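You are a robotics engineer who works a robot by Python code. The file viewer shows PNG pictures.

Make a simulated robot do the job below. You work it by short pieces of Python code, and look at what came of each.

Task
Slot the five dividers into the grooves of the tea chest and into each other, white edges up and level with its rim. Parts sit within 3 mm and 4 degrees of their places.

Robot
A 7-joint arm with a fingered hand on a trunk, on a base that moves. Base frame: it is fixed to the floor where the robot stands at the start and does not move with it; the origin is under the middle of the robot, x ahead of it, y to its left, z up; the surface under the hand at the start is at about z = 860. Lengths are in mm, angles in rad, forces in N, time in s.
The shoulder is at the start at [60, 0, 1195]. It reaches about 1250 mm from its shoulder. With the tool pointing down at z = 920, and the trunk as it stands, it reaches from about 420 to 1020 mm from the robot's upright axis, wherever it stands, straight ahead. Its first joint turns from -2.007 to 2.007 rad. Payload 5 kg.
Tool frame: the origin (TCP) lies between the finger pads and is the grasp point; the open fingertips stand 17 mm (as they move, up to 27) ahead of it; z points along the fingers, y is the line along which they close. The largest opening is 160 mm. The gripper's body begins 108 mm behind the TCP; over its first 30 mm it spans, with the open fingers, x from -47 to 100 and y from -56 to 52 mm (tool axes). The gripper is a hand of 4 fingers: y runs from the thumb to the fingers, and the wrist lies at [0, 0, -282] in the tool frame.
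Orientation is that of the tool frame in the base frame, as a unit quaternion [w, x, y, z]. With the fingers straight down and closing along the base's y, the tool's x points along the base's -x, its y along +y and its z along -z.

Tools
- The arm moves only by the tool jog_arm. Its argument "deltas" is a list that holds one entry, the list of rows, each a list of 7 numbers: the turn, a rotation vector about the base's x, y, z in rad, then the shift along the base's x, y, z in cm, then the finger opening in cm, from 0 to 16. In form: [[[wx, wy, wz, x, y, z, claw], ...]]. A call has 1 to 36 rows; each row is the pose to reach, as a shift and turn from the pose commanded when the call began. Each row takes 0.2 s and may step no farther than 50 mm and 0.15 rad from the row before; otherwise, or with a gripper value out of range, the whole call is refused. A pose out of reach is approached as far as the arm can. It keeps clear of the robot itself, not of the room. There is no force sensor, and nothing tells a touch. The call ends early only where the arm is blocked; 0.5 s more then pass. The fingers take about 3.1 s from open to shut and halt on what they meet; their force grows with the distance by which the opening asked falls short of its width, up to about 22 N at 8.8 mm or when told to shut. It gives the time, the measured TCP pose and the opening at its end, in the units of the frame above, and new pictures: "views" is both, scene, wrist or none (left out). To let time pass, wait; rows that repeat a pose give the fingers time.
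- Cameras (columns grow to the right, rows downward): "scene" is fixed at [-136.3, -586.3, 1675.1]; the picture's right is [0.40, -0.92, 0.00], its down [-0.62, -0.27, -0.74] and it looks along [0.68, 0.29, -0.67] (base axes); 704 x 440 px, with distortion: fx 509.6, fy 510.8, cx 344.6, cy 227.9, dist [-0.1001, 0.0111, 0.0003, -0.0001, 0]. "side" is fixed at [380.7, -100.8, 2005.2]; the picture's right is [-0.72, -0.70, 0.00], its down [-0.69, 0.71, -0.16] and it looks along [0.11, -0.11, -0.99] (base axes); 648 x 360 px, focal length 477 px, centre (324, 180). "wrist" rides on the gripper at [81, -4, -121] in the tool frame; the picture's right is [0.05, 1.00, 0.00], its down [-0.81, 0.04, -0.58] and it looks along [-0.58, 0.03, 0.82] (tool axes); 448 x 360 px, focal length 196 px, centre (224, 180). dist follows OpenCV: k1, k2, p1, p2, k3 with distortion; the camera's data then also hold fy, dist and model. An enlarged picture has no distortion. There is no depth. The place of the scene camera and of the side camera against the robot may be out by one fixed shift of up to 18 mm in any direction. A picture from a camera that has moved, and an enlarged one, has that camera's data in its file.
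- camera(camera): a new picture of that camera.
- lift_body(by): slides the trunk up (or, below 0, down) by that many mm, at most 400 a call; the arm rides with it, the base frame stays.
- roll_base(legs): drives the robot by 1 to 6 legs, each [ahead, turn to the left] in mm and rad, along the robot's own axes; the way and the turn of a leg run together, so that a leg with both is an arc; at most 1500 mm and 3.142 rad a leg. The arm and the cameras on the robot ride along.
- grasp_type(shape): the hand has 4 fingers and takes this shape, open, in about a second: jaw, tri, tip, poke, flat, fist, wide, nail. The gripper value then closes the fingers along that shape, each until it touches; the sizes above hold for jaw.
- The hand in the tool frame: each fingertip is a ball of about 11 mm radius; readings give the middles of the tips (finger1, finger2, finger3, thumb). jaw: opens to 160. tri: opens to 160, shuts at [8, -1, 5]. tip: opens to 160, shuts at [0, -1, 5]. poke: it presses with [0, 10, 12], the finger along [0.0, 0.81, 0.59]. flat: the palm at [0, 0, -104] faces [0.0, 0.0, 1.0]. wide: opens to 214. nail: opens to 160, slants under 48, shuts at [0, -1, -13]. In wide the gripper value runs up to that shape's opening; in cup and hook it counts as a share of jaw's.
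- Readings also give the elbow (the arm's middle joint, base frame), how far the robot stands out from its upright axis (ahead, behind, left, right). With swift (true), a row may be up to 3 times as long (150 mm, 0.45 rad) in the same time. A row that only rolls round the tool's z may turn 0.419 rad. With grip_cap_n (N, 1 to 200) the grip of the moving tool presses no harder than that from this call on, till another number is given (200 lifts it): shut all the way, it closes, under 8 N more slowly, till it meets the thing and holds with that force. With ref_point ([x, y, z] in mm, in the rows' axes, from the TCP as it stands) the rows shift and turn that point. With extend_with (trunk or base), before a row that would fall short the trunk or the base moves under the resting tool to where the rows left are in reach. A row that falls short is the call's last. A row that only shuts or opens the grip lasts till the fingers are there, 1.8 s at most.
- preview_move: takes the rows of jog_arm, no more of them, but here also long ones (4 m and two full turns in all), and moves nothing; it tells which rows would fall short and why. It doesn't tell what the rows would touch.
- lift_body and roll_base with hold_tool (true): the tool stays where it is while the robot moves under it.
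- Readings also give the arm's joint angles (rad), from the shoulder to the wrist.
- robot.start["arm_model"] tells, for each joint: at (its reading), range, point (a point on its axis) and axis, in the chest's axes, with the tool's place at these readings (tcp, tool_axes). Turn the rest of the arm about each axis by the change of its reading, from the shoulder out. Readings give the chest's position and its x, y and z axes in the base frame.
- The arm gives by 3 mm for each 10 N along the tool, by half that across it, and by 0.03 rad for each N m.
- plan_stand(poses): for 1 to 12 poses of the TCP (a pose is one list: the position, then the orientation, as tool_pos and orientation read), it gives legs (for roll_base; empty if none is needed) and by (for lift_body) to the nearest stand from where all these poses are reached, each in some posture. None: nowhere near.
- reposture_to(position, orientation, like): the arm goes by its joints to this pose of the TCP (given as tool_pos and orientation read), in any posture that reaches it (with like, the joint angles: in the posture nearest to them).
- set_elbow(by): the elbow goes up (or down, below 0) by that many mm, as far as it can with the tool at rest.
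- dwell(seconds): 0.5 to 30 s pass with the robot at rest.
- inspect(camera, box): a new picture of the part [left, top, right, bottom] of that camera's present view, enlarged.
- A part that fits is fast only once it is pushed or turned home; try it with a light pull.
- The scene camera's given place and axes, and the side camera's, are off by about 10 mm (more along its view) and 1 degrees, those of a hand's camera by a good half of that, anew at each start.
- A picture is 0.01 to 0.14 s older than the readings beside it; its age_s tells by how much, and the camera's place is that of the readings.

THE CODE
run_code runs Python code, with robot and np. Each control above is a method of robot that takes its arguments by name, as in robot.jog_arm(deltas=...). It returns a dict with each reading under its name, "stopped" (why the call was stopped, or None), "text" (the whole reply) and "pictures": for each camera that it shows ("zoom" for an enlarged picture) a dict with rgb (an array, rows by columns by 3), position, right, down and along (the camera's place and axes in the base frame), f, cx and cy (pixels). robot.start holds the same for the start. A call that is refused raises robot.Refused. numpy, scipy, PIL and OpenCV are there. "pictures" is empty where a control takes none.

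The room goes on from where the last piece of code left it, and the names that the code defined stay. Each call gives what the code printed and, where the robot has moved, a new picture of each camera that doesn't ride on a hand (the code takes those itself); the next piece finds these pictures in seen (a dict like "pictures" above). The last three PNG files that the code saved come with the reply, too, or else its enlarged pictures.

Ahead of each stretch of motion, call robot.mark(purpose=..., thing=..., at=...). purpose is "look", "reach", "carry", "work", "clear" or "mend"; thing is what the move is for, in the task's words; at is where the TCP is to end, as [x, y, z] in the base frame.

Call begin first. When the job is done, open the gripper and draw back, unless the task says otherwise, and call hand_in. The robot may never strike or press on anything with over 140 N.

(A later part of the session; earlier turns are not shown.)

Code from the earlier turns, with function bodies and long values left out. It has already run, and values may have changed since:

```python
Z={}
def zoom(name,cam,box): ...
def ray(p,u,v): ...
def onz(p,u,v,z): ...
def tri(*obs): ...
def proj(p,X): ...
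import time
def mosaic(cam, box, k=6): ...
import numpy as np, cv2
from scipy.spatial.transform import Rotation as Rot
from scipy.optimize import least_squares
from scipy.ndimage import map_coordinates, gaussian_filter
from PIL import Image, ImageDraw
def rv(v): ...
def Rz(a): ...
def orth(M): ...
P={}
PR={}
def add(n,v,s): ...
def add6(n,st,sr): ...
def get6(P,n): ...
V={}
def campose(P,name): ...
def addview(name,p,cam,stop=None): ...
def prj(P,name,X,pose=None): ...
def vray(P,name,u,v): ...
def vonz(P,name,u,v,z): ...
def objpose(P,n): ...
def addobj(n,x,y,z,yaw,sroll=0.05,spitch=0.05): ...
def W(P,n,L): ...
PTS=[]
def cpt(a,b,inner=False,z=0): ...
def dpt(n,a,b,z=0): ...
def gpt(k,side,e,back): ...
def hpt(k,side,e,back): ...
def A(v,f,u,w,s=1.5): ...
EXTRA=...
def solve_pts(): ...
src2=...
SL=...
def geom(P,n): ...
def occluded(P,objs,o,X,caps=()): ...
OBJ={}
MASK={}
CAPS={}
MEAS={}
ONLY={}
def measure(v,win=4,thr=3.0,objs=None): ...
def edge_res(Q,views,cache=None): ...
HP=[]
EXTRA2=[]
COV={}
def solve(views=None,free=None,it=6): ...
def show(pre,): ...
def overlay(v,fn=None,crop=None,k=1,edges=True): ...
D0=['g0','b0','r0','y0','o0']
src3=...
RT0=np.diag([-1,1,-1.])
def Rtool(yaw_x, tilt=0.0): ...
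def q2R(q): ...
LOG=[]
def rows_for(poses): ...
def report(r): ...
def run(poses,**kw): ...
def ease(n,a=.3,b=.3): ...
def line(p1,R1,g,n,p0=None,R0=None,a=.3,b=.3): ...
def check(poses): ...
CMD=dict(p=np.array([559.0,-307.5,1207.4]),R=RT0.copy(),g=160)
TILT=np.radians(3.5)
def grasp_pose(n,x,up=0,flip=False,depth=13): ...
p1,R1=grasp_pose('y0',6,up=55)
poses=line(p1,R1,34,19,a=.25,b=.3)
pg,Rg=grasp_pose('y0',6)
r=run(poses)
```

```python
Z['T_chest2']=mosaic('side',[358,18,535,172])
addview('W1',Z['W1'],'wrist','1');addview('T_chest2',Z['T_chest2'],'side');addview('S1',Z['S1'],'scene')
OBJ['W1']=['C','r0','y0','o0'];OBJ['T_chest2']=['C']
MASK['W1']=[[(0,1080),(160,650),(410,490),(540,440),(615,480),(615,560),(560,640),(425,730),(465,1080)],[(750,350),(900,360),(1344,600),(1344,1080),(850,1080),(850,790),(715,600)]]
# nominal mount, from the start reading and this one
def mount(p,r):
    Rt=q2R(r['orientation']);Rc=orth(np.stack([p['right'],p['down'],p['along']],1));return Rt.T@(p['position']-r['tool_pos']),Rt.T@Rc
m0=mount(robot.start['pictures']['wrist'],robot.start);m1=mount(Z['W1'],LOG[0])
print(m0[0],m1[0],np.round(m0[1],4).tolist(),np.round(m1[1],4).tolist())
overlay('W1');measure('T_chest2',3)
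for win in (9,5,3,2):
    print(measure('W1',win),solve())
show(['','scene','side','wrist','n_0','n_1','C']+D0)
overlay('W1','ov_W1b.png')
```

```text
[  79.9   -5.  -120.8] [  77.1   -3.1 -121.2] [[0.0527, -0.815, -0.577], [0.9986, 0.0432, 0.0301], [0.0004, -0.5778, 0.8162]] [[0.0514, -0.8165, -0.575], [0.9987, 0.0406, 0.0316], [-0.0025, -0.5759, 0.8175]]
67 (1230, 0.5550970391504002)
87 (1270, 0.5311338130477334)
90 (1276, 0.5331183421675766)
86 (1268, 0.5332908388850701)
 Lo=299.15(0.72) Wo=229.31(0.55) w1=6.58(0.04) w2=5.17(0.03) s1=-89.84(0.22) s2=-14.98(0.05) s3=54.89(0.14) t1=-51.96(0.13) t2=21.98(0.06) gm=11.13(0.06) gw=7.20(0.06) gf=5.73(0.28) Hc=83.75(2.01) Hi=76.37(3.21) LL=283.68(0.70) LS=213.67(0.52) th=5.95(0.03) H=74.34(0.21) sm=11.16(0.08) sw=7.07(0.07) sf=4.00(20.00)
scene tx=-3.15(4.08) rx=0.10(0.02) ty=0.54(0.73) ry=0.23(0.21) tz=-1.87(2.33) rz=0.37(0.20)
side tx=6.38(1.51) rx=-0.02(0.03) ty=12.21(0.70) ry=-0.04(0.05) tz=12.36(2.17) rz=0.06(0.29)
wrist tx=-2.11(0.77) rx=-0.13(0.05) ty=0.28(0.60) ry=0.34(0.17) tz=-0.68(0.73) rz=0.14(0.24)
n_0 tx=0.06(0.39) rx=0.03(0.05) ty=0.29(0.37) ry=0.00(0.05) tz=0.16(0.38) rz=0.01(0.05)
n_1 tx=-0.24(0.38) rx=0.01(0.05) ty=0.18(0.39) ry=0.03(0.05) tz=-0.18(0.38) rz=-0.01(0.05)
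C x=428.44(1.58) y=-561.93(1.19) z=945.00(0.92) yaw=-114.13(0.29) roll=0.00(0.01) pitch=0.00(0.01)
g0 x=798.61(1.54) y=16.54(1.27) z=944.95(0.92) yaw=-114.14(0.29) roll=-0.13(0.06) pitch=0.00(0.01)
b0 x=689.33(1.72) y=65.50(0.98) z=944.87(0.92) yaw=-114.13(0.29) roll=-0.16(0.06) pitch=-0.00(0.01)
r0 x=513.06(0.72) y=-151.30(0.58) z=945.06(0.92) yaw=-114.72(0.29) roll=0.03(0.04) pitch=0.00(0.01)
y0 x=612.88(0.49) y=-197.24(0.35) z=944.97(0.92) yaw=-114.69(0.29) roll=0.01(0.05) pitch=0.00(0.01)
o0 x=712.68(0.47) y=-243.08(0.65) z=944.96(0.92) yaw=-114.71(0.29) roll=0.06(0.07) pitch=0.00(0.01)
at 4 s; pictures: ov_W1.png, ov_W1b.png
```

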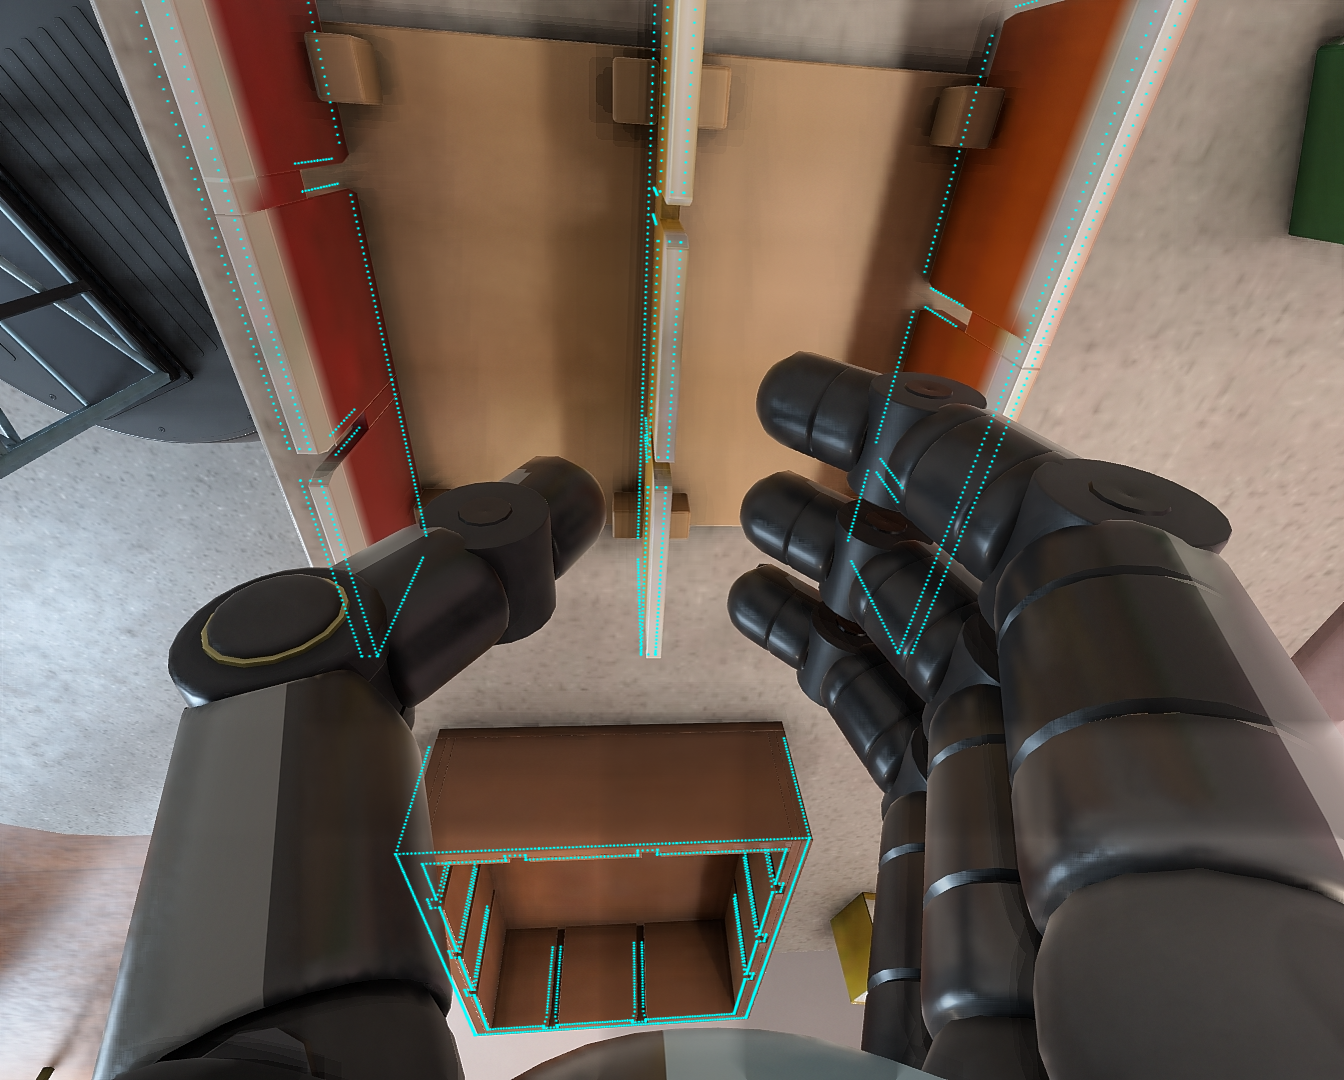

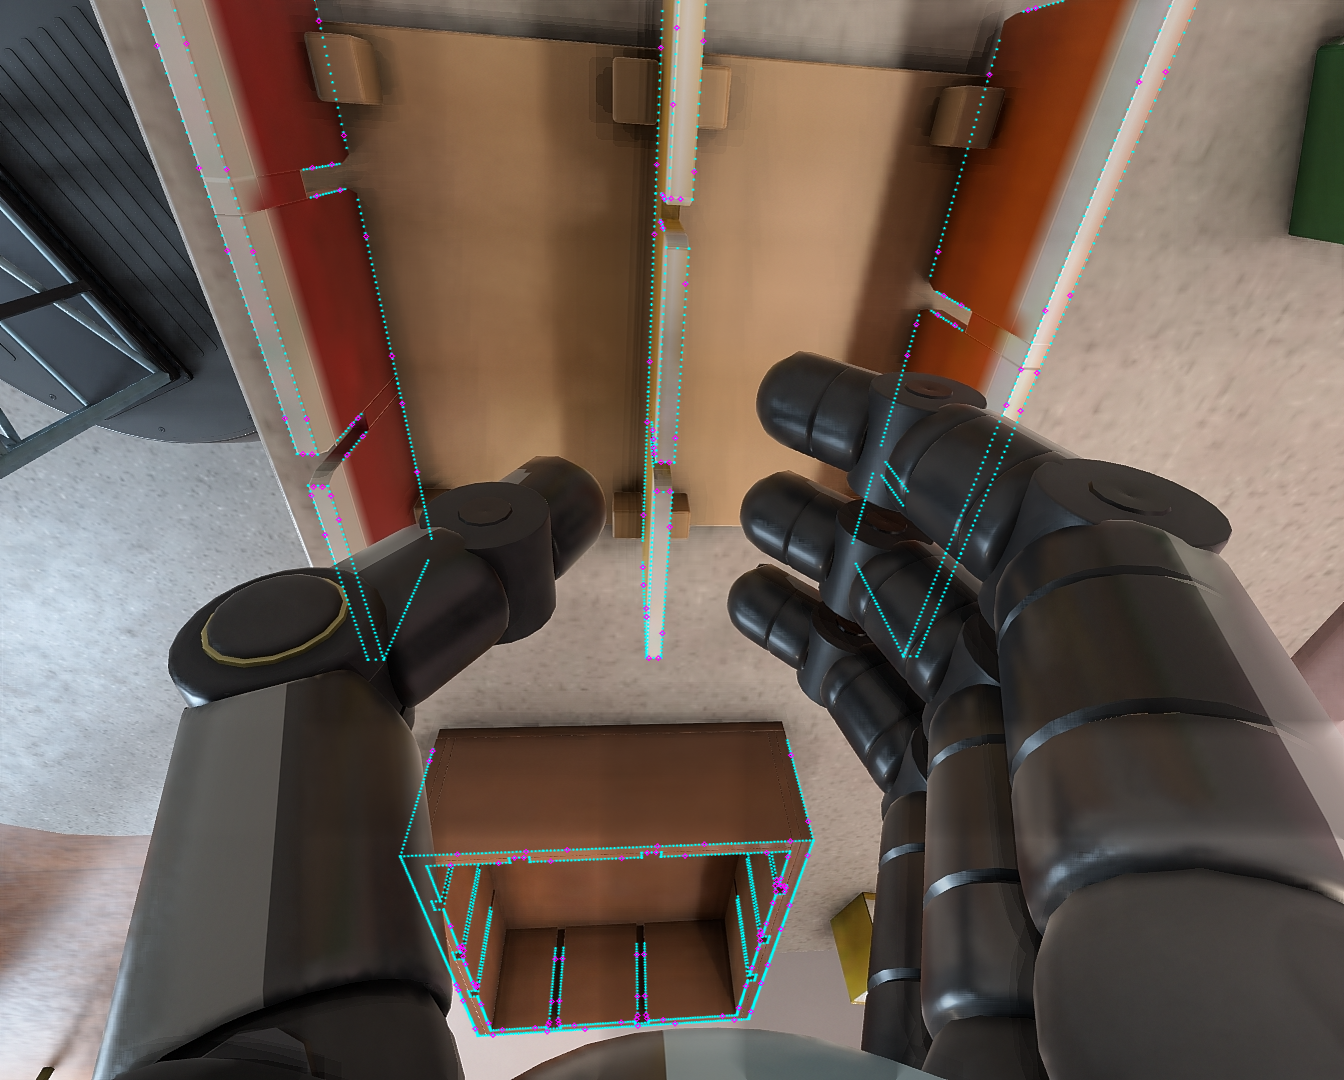

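```python
for t in Z['W1']['tiles'][:3]+Z['W1']['tiles'][-1:]: print(t['position'],t['right'].tolist(),t['along'].tolist())
c=robot.camera(camera='wrist');print(c.keys());print(c['text']);p=c['pictures']['wrist'];print(p['position'],p['right'].tolist(),p['along'].tolist())
print(Z['W0']['position'],Z['W0']['right'].tolist(),robot.start['pictures']['wrist']['position'])
def fit_ball(v,c0,r,a0,a1,win=8):
    # silhouette of a fingertip between picture angles a0..a1 (deg): rays tangent to it
    p=V[v];im=gaussian_filter(np.sqrt(p['rgb'].astype(np.float32)*255),(.8,.8,0));o,R=campose(P,v)
    d=(c0-o);D=np.linalg.norm(d);d/=D;e1=R[:,0]-d*(R[:,0]@d);e1/=np.linalg.norm(e1);e2=np.cross(d,e1);out=[]
    for a in np.radians(np.arange(a0,a1,4)):
        rr=r+np.linspace(-1,1,81)*win*D/p['f'];q=prj(P,v,c0+rr[:,None]*(np.cos(a)*e1+np.sin(a)*e2))
        pr=np.stack([map_coordinates(im[...,c],[q[:,1],q[:,0]],order=1) for c in range(3)],1).sum(1);k=np.argmax(pr[4:]-pr[:-4])+2;out.append(q[k])
    return np.array(out)
rd=LOG[0];Rt=q2R(rd['orientation']);tips=np.array(rd['tool_pos'])+np.array(rd['fingertips'])@Rt.T
print(prj(P,'W1',tips),prj(P,'S1',tips))
im=V['W1']['rgb'].copy();BALL=[]
for i,(rad,a0,a1) in enumerate([(11,120,270),(11,120,270),(11,120,270),(12,-90,40)]):
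    q=fit_ball('W1',tips[i],rad,a0,a1,12);o,_=campose(P,'W1');D=np.array([vray(P,'W1',*u)[1] for u in q])
    f=lambda x:np.linalg.norm(np.cross(D,tips[i]+x[:3]-o),axis=1)-x[3]
    dd=(tips[i]-o)/np.linalg.norm(tips[i]-o)
    s=least_squares(lambda x:np.r_[f(x)/.1,x[:3]@dd/.05],[0,0,0,rad],loss='soft_l1');print(i,'offset (tool)',np.round(Rt.T@s.x[:3],2).tolist(),'r',round(s.x[3],2),np.abs(f(s.x)).mean().round(2))
    for u in q: cv2.circle(im,(int(round(u[0])),int(round(u[1]))),1,(0,255,255),-1)
Image.fromarray(im[320:700,420:1000]).resize((1160,760)).save('b.png')
```

```text
[ 633.  -126.2 1113.3] [0.9296, -0.3639, 0.0577] [-0.1677, -0.5575, -0.813]
[ 633.  -126.2 1113.3] [0.9296, -0.3639, 0.0577] [-0.1677, -0.5575, -0.813]
[ 633.  -126.2 1113.3] [0.9296, -0.3639, 0.0577] [-0.1677, -0.5575, -0.813]
[ 633.  -126.2 1113.3] [0.9296, -0.3639, 0.0577] [-0.1677, -0.5575, -0.813]
dict_keys(['stopped', 'text', 'taken', 'pictures'])
taken
[ 633.  -126.2 1113.3] [0.9296, -0.3639, 0.0577] [-0.1677, -0.5575, -0.813]
[ 478.9 -312.5 1327.8] [-0.0527, 0.9987, 0.0016] [ 478.9 -312.5 1327.8]
[[802.7 387.3]
 [785.  505.1]
 [765.3 591.2]
 [555.7 494.3]] [[498.5 540.6]
 [556.7 577.8]
 [608.  615.6]
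 [431.  651.2]]
0 offset (tool) [-2.57, 1.45, -1.33] r 11.52 0.7
1 offset (tool) [-2.08, -0.59, -1.11] r 10.64 0.12
2 offset (tool) [-2.68, 0.67, -2.42] r 11.25 0.15
3 offset (tool) [-3.56, -1.39, -2.43] r 13.59 0.26
at 4 s; pictures: b.png
```

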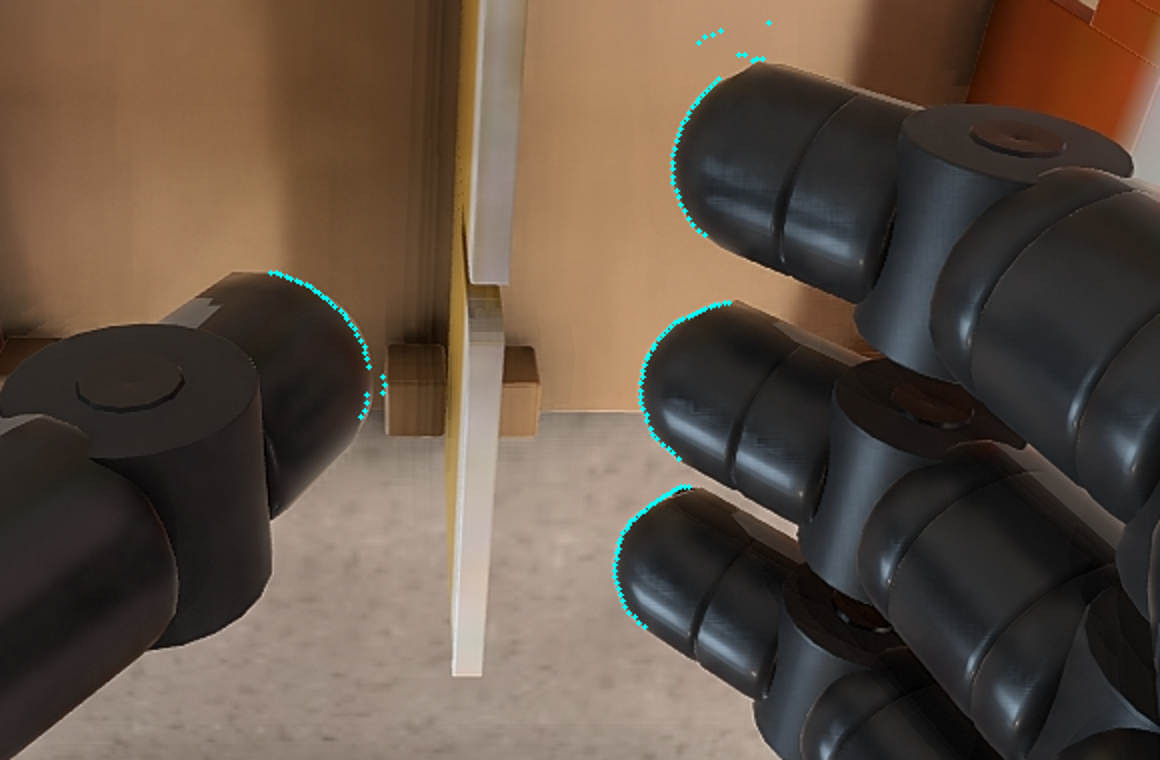

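```python
STOP={}
MO=np.array([81,-4,-121.]);MR=orth(m0[1]+m1[1])
def addstop(k,r):
    STOP[k]=dict(p=np.array(r['tool_pos'],float),R=q2R(r['orientation']),r=r,cmd=(CMD['p'].copy(),CMD['R'].copy()));add6('n_'+k,0.5,0.0025)
def toolpose(P,k):
    t,D=get6(P,'n_'+k);return STOP[k]['p']+t,D@STOP[k]['R']
def campose(P,name):
    p=V[name];t,D=get6(P,p['cam'])
    if p['cam']=='wrist':
        o,R=toolpose(P,p['stop']);return o+R@(MO+MR@t),R@MR@D
    return p['o0']+p['R0']@t,p['R0']@D
addstop('0',robot.start);addstop('1',LOG[0]);STOP['0']['cmd']=(np.array([559.0,-307.5,1207.4]),RT0)
def tipw(k,i):
    t=np.array(STOP[k]['r']['fingertips'][i],float);t[0]=[30,0,-30,0][i]
    return lambda P:(lambda o,R:o+R@t)(*toolpose(P,k))
HP[:]=[(v,f,u,w,s*2) for v,f,u,w,s in PTS if s==3]
HP+=[('S_hand',tipw('0',0),134,704,4),('S_hand',tipw('0',3),755,780,6),('S_hand',tipw('0',1),184,654,4),('T_hand',tipw('0',0),324,600,6),('T_hand',tipw('0',1),248,528,6),('T_hand',tipw('0',2),173,456,6)]
def ball_centre(v,c0,rad,a0,a1,win=10):
    for it in range(2):
        q=fit_ball(v,c0,rad,a0,a1,win);o,_=campose(P,v);D=np.array([vray(P,v,*u)[1] for u in q]);dd=(c0-o)/np.linalg.norm(c0-o)
        f=lambda x:np.linalg.norm(np.cross(D,c0+x-o),axis=1)-rad
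        s=least_squares(lambda x:np.r_[f(x)/.1,x@dd/.05],[0,0,0],loss='cauchy');c0=c0+s.x;win=6
    return prj(P,v,c0)[0],q,np.median(np.abs(s.fun[:-1]))*.1
for i,(rad,a0,a1) in enumerate([(11,120,250),(11,120,260),(11,120,260),(13,-85,35)]):
    uv,q,e=ball_centre('W1',tipw('1',i)(P)+STOP['1']['R']@[-2.5,0,-1.5],rad,a0,a1);print(uv,e);HP.append(('W1',tipw('1',i),*uv,2.5 if i<3 else 4))
print(solve(it=9))
for win in (3,2): [measure(v,win) for v in OBJ];print(solve())
show(['','scene','side','wrist','n_0','n_1','C']+D0)
for v,f,u,w,s in HP: print(v,prj(P,v,f(P))[0]-[u,w])
o,R=toolpose(P,'1')
def ontool(v,u,w,x):
    oo,d=vray(P,v,u,w);oo=R.T@(oo-o);d=R.T@d;return oo+d*(x-oo[0])/d[0]
print('f distal',ontool('W1',929,392,42),ontool('W1',985,405,42),'f mid',ontool('W1',1130,496,43),ontool('W1',1231,530,43))
print('th distal',ontool('W1',484,511,14),ontool('W1',420,520,14),'th mid',ontool('W1',275,612,17),ontool('W1',169,660,15))
print('scene f3 distal',ontool('S1',668,567,-42),'mid',ontool('S1',694,463,-43),'thumb',ontool('S1',433,635,-14),ontool('S1',372,590,-17))
```

```text
[805.1 401.3] 0.07812964163782254
[782.9 514.8] 0.09913914074668817
[765.7 604. ] 0.09871903522319059
[560.1 516.1] 0.44183330079853533
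(1268, 0.5246932841037619)
(1266, 0.5254301216389797)
(1270, 0.5239804046203399)
 Lo=299.56(0.80) Wo=229.62(0.62) w1=6.59(0.04) w2=5.17(0.03) s1=-89.96(0.24) s2=-15.00(0.05) s3=54.97(0.15) t1=-52.02(0.14) t2=22.01(0.07) gm=11.14(0.06) gw=7.22(0.06) gf=5.69(0.28) Hc=83.53(2.01) Hi=76.49(3.21) LL=284.06(0.77) LS=213.96(0.58) th=5.96(0.03) H=74.45(0.22) sm=11.20(0.08) sw=7.07(0.07) sf=4.00(20.00)
scene tx=-4.63(3.75) rx=0.09(0.02) ty=1.16(0.70) ry=0.25(0.19) tz=-1.20(2.79) rz=0.40(0.18)
side tx=4.87(1.39) rx=-0.02(0.03) ty=13.29(0.77) ry=-0.03(0.05) tz=12.76(2.68) rz=0.09(0.26)
wrist tx=-1.75(0.59) rx=-0.12(0.10) ty=0.53(0.43) ry=0.32(0.18) tz=1.52(0.85) rz=0.17(0.22)
n_0 tx=0.16(0.45) rx=-0.05(0.10) ty=0.38(0.46) ry=-0.08(0.10) tz=0.22(0.45) rz=0.06(0.10)
n_1 tx=-0.13(0.45) rx=0.04(0.10) ty=-0.40(0.46) ry=-0.07(0.10) tz=-0.20(0.45) rz=-0.04(0.10)
C x=428.56(1.54) y=-560.76(1.22) z=943.00(0.81) yaw=-114.16(0.26) roll=0.00(0.01) pitch=0.00(0.01)
g0 x=799.56(1.40) y=18.27(1.25) z=942.96(0.81) yaw=-114.17(0.26) roll=-0.12(0.06) pitch=0.00(0.01)
b0 x=690.16(1.54) y=67.37(1.05) z=942.89(0.81) yaw=-114.16(0.26) roll=-0.16(0.06) pitch=-0.00(0.01)
r0 x=513.54(0.68) y=-149.62(0.63) z=943.08(0.80) yaw=-114.75(0.26) roll=0.03(0.04) pitch=0.00(0.01)
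y0 x=613.45(0.49) y=-195.69(0.43) z=942.98(0.81) yaw=-114.72(0.26) roll=0.01(0.05) pitch=0.00(0.01)
o0 x=713.36(0.50) y=-241.64(0.66) z=942.96(0.81) yaw=-114.75(0.26) roll=0.06(0.07) pitch=0.00(0.01)
S_chest [-1.4  2.3]
S_chest [-0.9 -3.7]
S_chest [-3.6 -0.9]
W0 [-0.1 -0.2]
S_hand [-0.  -2.2]
S_hand [ 3.  -6.4]
S_hand [-5.9 -2.5]
T_hand [  2.8 -10. ]
T_hand [ 3.2 -9.3]
T_hand [ 3.1 -7.7]
W1 [-1.9 -0.2]
W1 [ 3.2 -1.3]
W1 [-0.1 -1.8]
W1 [-3.6 -9.7]
f distal [ 42.   44.1 -17.3] [ 42.   52.3 -22.3] f mid [ 43.   56.7 -54.5] [ 43.   64.5 -61.8]
th distal [ 14.  -39.2 -20. ] [ 14.  -50.5 -24.1] th mid [ 17.  -61.1 -54.3] [ 15.  -71.8 -62.5]
scene f3 distal [-42.   44.4 -13.8] mid [-43.   58.  -53.1] thumb [-14.  -39.3 -17.9] [-17.  -63.3 -55.1]
at 4 s; pictures: none, as the robot has not moved
```

```python
def grasp_pose(n,x,up=0,flip=False,depth=11):
    R=Rtool(P[n+'.yaw']+(0 if flip else np.pi),TILT)
    c=W(P,n,[x,0,-depth+up])[0]
    return c-R@np.array([0,0,5.2]),R
def comp(p,R,k,w=1.0):
    # command that takes out the tracking error seen at stop k
    o,Rk=toolpose(P,k);pc,Rc=STOP[k]['cmd']
    return p-w*(o-pc),rv(-w*Rot.from_matrix(Rk@Rc.T).as_rotvec())@R
pg,Rg=grasp_pose('y0',6);pc,Rc=comp(pg,Rg,'1',0.7);print(pg,pc)
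poses=line(pc,Rc,22,5,a=.3,b=.5)+[(pc,Rc,0)];print(check(poses))
robot.mark(purpose='reach',thing='yellow divider',at=pg.tolist())
r=run(poses);addstop('2',r)
Z['W2']=mosaic('wrist',[100,0,348,360],k=3);Image.fromarray(Z['W2']['rgb']).save('W2.png')
Z['S2']=mosaic('scene',[255,150,372,290]);Image.fromarray(Z['S2']['rgb']).save('S2.png')
```

```text
[ 610.7 -201.   937.2] [ 610.6 -201.2  937.4]
(6, np.float64(15.5), 0.002)
t 7.0 stopped None pos [610.2, -202.2, 937.0] cmd [ 610.6 -201.2  937.4] rot err deg [-0.06, 0.06, -0.25] gap 2.9
 tips [[29.9, 9.8, 6.8], [-0.1, 10.8, 5.5], [-30.2, 11.6, 5.8], [0.1, -13.9, 3.9]] q [0.279, 0.557, -0.084, 2.061, 0.086, 0.463, 0.012]
at 7 s; pictures: scene, side, W2.png, S2.png
```

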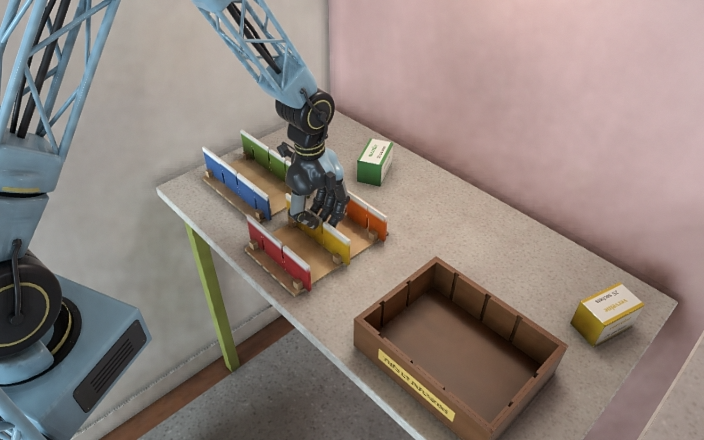

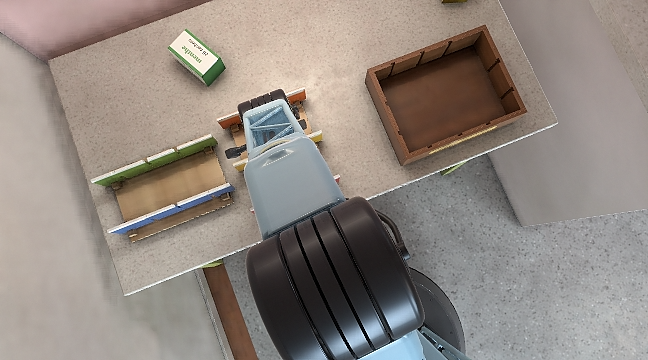

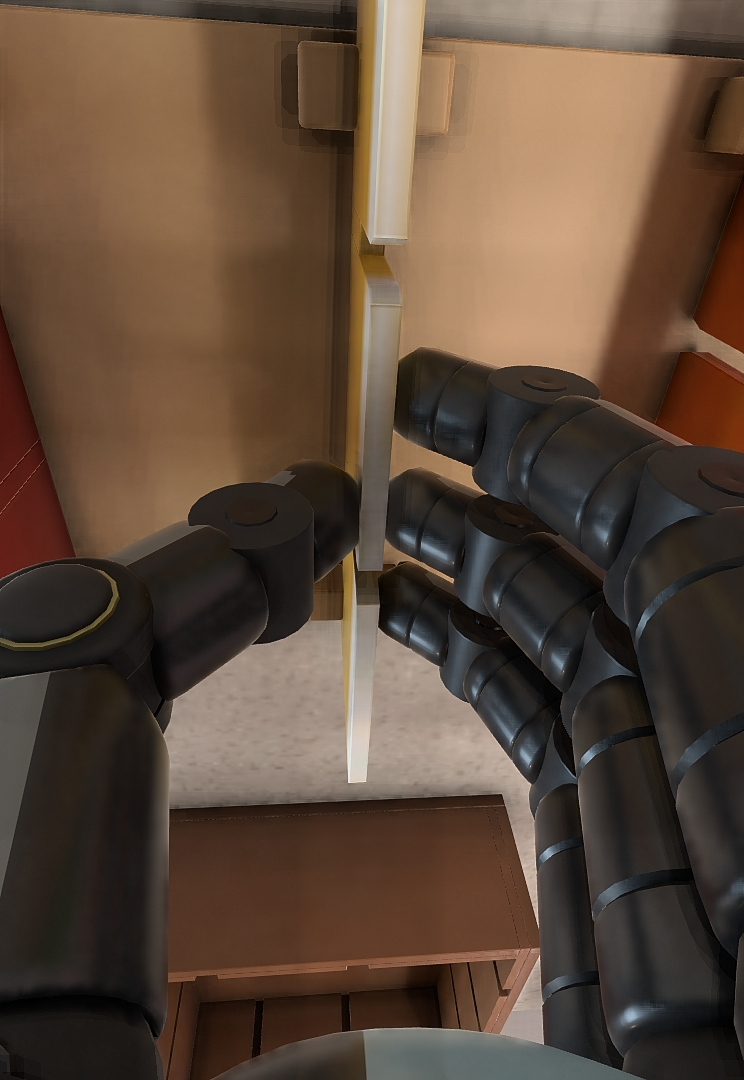

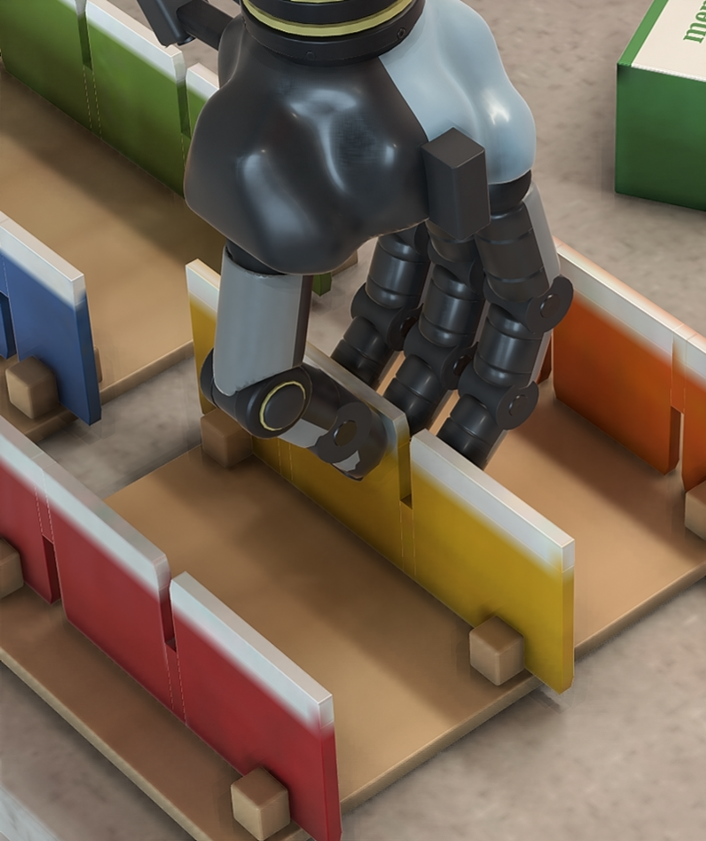

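```python
def handcaps(k,wrist):
    o,R=toolpose(P,k);rd=STOP[k]['r'];T=np.array(rd['fingertips']);C=[]
    def chain(pts,rs,world=False):
        for (a,ra),(b,rb) in zip(zip(pts,rs),zip(pts[1:],rs[1:])):
            a,b=np.array(a,float),np.array(b,float);n=int(np.linalg.norm(b-a)/(.4*min(ra,rb)))+2
            for s in np.linspace(0,1,n): c=a+s*(b-a);C.append((c if world else o+R@c,ra+s*(rb-ra)))
    for x,t in zip((30,0,-30),T[:3]):
        d=t[1]-28;chain([(x,t[1],t[2]),(x,44+.85*d,-15),(x,57+.55*d,-54),(x,40,-105)],[12,16,18,16])
    d=T[3][1]+30;chain([(0,T[3][1],4),(0,-39+.85*d,-19),(0,-62+.55*d,-55),(0,-40,-105)],[13,18,22,19])
    if not wrist:
        for c,r_ in [((0,0,-145),62),((25,25,-130),38),((-25,25,-130),38),((0,-30,-130),42),((81,-4,-128),27),((55,0,-135),18),((-48,0,-115),22)]: C.append((o+R@np.array(c,float),r_))
        chain([(0,0,-190),(0,0,-290)],[45,62]);chain([o+R@[0,0,-282],rd['elbow'],np.array(rd['chest position'])+[60,0,0]],[65,100,100],True)
    return C
def view(name,cam,box,k,objs,zoomk=6,only=None):
    Z[name]=mosaic(cam,box,zoomk);addview(name,Z[name],cam,k if cam=='wrist' else None);OBJ[name]=list(objs);CAPS[name]=handcaps(k,cam=='wrist')
    if only: ONLY[name]=only
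    if cam=='wrist':
        p=V[name];y=p['cy']+(340-180)*p['f']/196.1;MASK[name]=[[(0,y),(5000,y),(5000,5000),(0,5000)]]
def setobj(n,o,R,s=(5,.05)):
    yaw,pitch,roll=Rot.from_matrix(R).as_euler('ZYX')
    for a,v in zip('xyz',o): add(n+'.'+a,v,s[0])
    add(n+'.yaw',yaw,s[1]);add(n+'.pitch',pitch,s[1]);add(n+'.roll',roll,s[1])
def inhand(n,k):
    o,R=toolpose(P,k);od,Rd=objpose(P,n);return R.T@(od-o),R.T@Rd
def inchest(n,c='C'):
    o,R=objpose(P,c);od,Rd=objpose(P,n);return R.T@(od-o),R.T@Rd
def fmt(o,R): return np.round(o,2).tolist(),'ypr',np.round(Rot.from_matrix(R).as_euler('ZYX',degrees=True),2).tolist()
def fitnew(views,new,wins=(8,5,3,2)):
    fr=lambda n:any(n.startswith(a+'.') for a in new)
    hp=list(HP);HP[:]=[]
    for w in wins:
        m=[measure(v,w) for v in views];s=solve([v for v in views if MEAS[v]],fr)
    HP[:]=hp;print(m,s)
setobj('y2',*objpose(P,'y0'))
addview('W2',Z['W2'],'wrist','2');addview('S2',Z['S2'],'scene');OBJ['W2']=['C','y2','r0','o0'];OBJ['S2']=['y2','r0','o0','b0','g0'];CAPS['W2']=handcaps('2',1);CAPS['S2']=handcaps('2',0)
MASK['W2']=[[(0,1020),(800,1020),(800,1100),(0,1100)]]
fitnew(['W2','S2'],['y2','n_2']);print(solve());show(['n_2','y0','y2','C']);print(fmt(*inhand('y2','2')))
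overlay('W2');overlay('S2')
```

```text
[41, 59] (200, 0.5259970752322104)
(1470, 0.5295068673914929)
n_2 tx=0.45(0.34) rx=-0.07(0.08) ty=0.71(0.34) ry=-0.04(0.09) tz=0.37(0.37) rz=0.09(0.08)
y0 x=613.11(0.41) y=-195.89(0.38) z=943.03(0.70) yaw=-114.77(0.25) roll=-0.00(0.05) pitch=0.00(0.01)
y2 x=612.22(0.42) y=-195.55(0.38) z=943.44(0.70) yaw=-114.73(0.25) pitch=-0.15(0.08) roll=-0.15(0.06)
C x=427.74(1.48) y=-561.23(1.12) z=943.05(0.70) yaw=-114.20(0.25) roll=0.00(0.01) pitch=0.00(0.01)
([6.04, -0.68, -6.13], 'ypr', [179.8, 0.07, 176.12])
at 7 s; pictures: ov_W2.png, ov_S2.png
```

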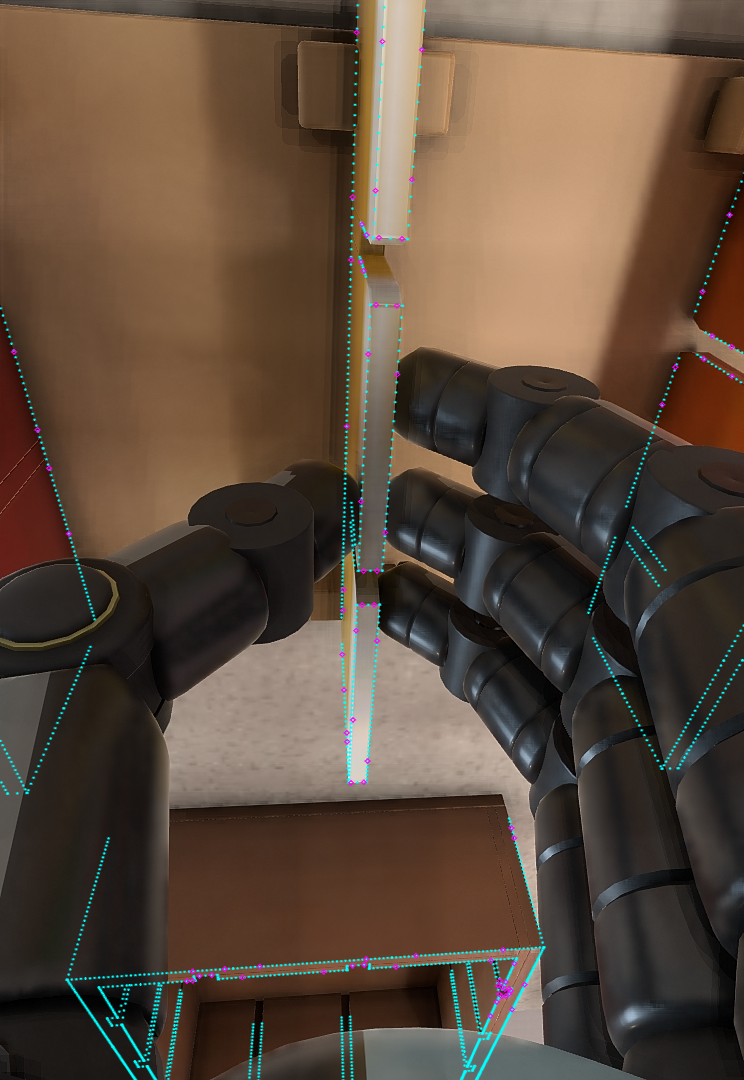

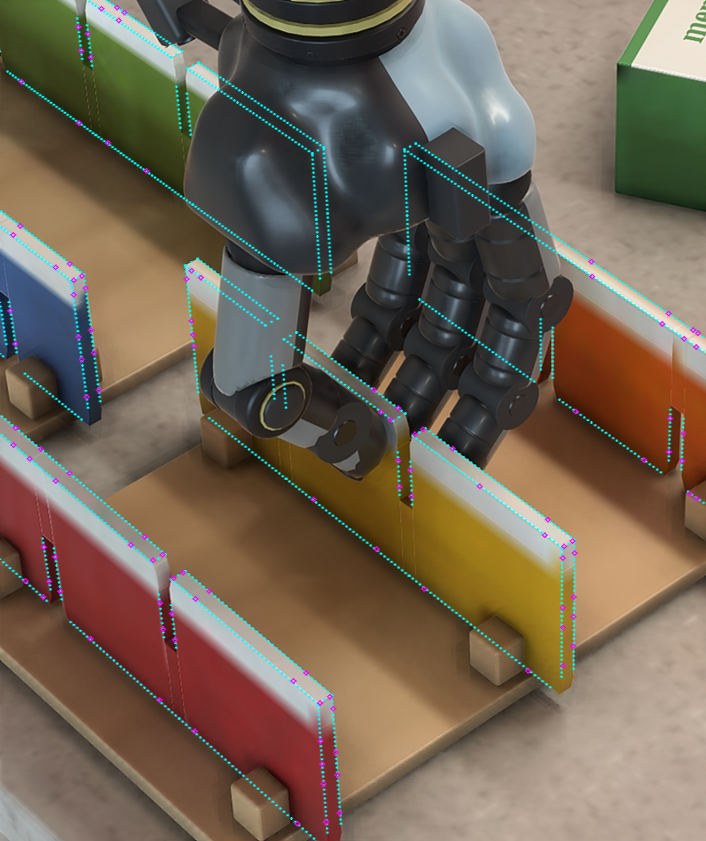

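```python
CN='C'
def target(c,up=0):
    s,t,a={'y':(P['s1'],0,90),'r':(P['s3'],0,90),'o':(P['s2'],0,-90),'g':(0,P['t1'],0),'b':(0,P['t2'],180)}[c]
    o,R=objpose(P,CN);return o+R@[s,t,up],R@Rz(np.radians(a))
def tool_for(c,up,ih):
    o,R=target(c,up);Rt=R@ih[1].T;return o-Rt@ih[0],Rt
def sm(t,a=.35,b=.35):
    return np.interp(np.clip(t,0,1),np.linspace(0,1,201),np.r_[0,ease(200,a,b)])
def arc(p1,R1,g,zpk,nup,start,nh,ndown,lag=0,dyaw=None,bulge=0):
    # up to zpk in nup rows; across and turning in nh rows from row 'start'; down to p1 in the last ndown rows
    p0,R0=CMD['p'],CMD['R'];n=int(np.ceil(start+nh+lag));out=[]
    if dyaw is None: dyaw=(np.arctan2(R1[1,0],R1[0,0])-np.arctan2(R0[1,0],R0[0,0])+np.pi)%(2*np.pi)-np.pi
    w=Rot.from_matrix((Rz(dyaw)@R0).T@R1).as_rotvec()
    for i in range(1,n+1):
        h=sm((i-start)/nh,.28,.32);p=p0+h*(p1-p0);p[2]=p0[2]+(zpk-p0[2])*sm(i/nup,.5,.5)+(p1[2]-zpk)*sm((i-(n-ndown))/ndown,.5,.5)
        p[:2]+=bulge*4*h*(1-h)*p[:2]/np.linalg.norm(p[:2])
        out.append((p,Rz(dyaw*h)@R0@rv(w*h),g(i) if callable(g) else g))
    return out
ih=inhand('y2','2');ph,Rh=tool_for('y',85,ih)
poses=arc(ph,Rh,0,ph[2]+22,7,5,16,7,lag=0);print(ph,check(poses))
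for p,R,g in poses: print(p,end=' ')
print(robot.preview_move(deltas=[rows_for(poses)])['text'])
robot.mark(purpose='carry',thing='yellow divider',at=tool_for('y',0,ih)[0].tolist())
r=run(poses);addstop('3',r)
setobj('y3',*(lambda o,R:(o+R@ih[0],R@ih[1]))(*toolpose(P,'3')))
view('W3','wrist',[60,0,388,360],'3',['C','y3'],3);view('S3','scene',[345,200,580,440],'3',['C','y3']);view('T3','side',[358,18,535,172],'3',['C','y3'])
for v in['W3','S3','T3']: overlay(v)
```

```text
[ 470.6 -480.6 1022. ] (21, np.float64(25.2), 0.126)
[ 610.6 -201.2  942.7] [ 610.6 -201.2  957.5] [ 610.6 -201.2  978.8] [ 610.6 -201.2 1002.6] [ 610.6 -201.2 1023.9] [ 608.6 -205.  1038.7] [ 603.1 -216.2 1044. ] [ 594.5 -233.3 1044. ] [ 584.  -254.2 1044. ] [ 572.9 -276.5 1044. ] [ 561.7 -298.8 1044. ] [ 550.5 -321.1 1044. ] [ 539.3 -343.5 1044. ] [ 528.1 -365.8 1044. ] [ 516.9 -388.1 1042.9] [ 505.7 -410.5 1039.8] [ 494.8 -432.3 1035.4] [ 485.  -451.9 1030.5] [ 477.3 -467.3 1026.1] [ 472.3 -477.2 1023.1] [ 470.6 -480.6 1022. ] every row is in reach
fingertips at the last pose, as now bent (base frame): [[448.0, -459.0, 1017.0], [475.0, -470.0, 1017.0], [503.0, -483.0, 1017.0], [465.0, -493.0, 1017.0]]
t 11.7 stopped None pos [471.4, -480.3, 1021.9] cmd [ 470.6 -480.6 1022. ] rot err deg [0.16, -0.22, 0.13] gap 2.9
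 tips [[29.9, 9.8, 6.8], [0.1, 9.5, 5.6], [-30.2, 11.6, 5.8], [0.0, -12.5, 2.8]] q [1.068, 0.541, 0.23, 1.843, -0.077, 0.801, -1.958]
at 12 s; pictures: scene, side, ov_W3.png, ov_S3.png, ov_T3.png
```

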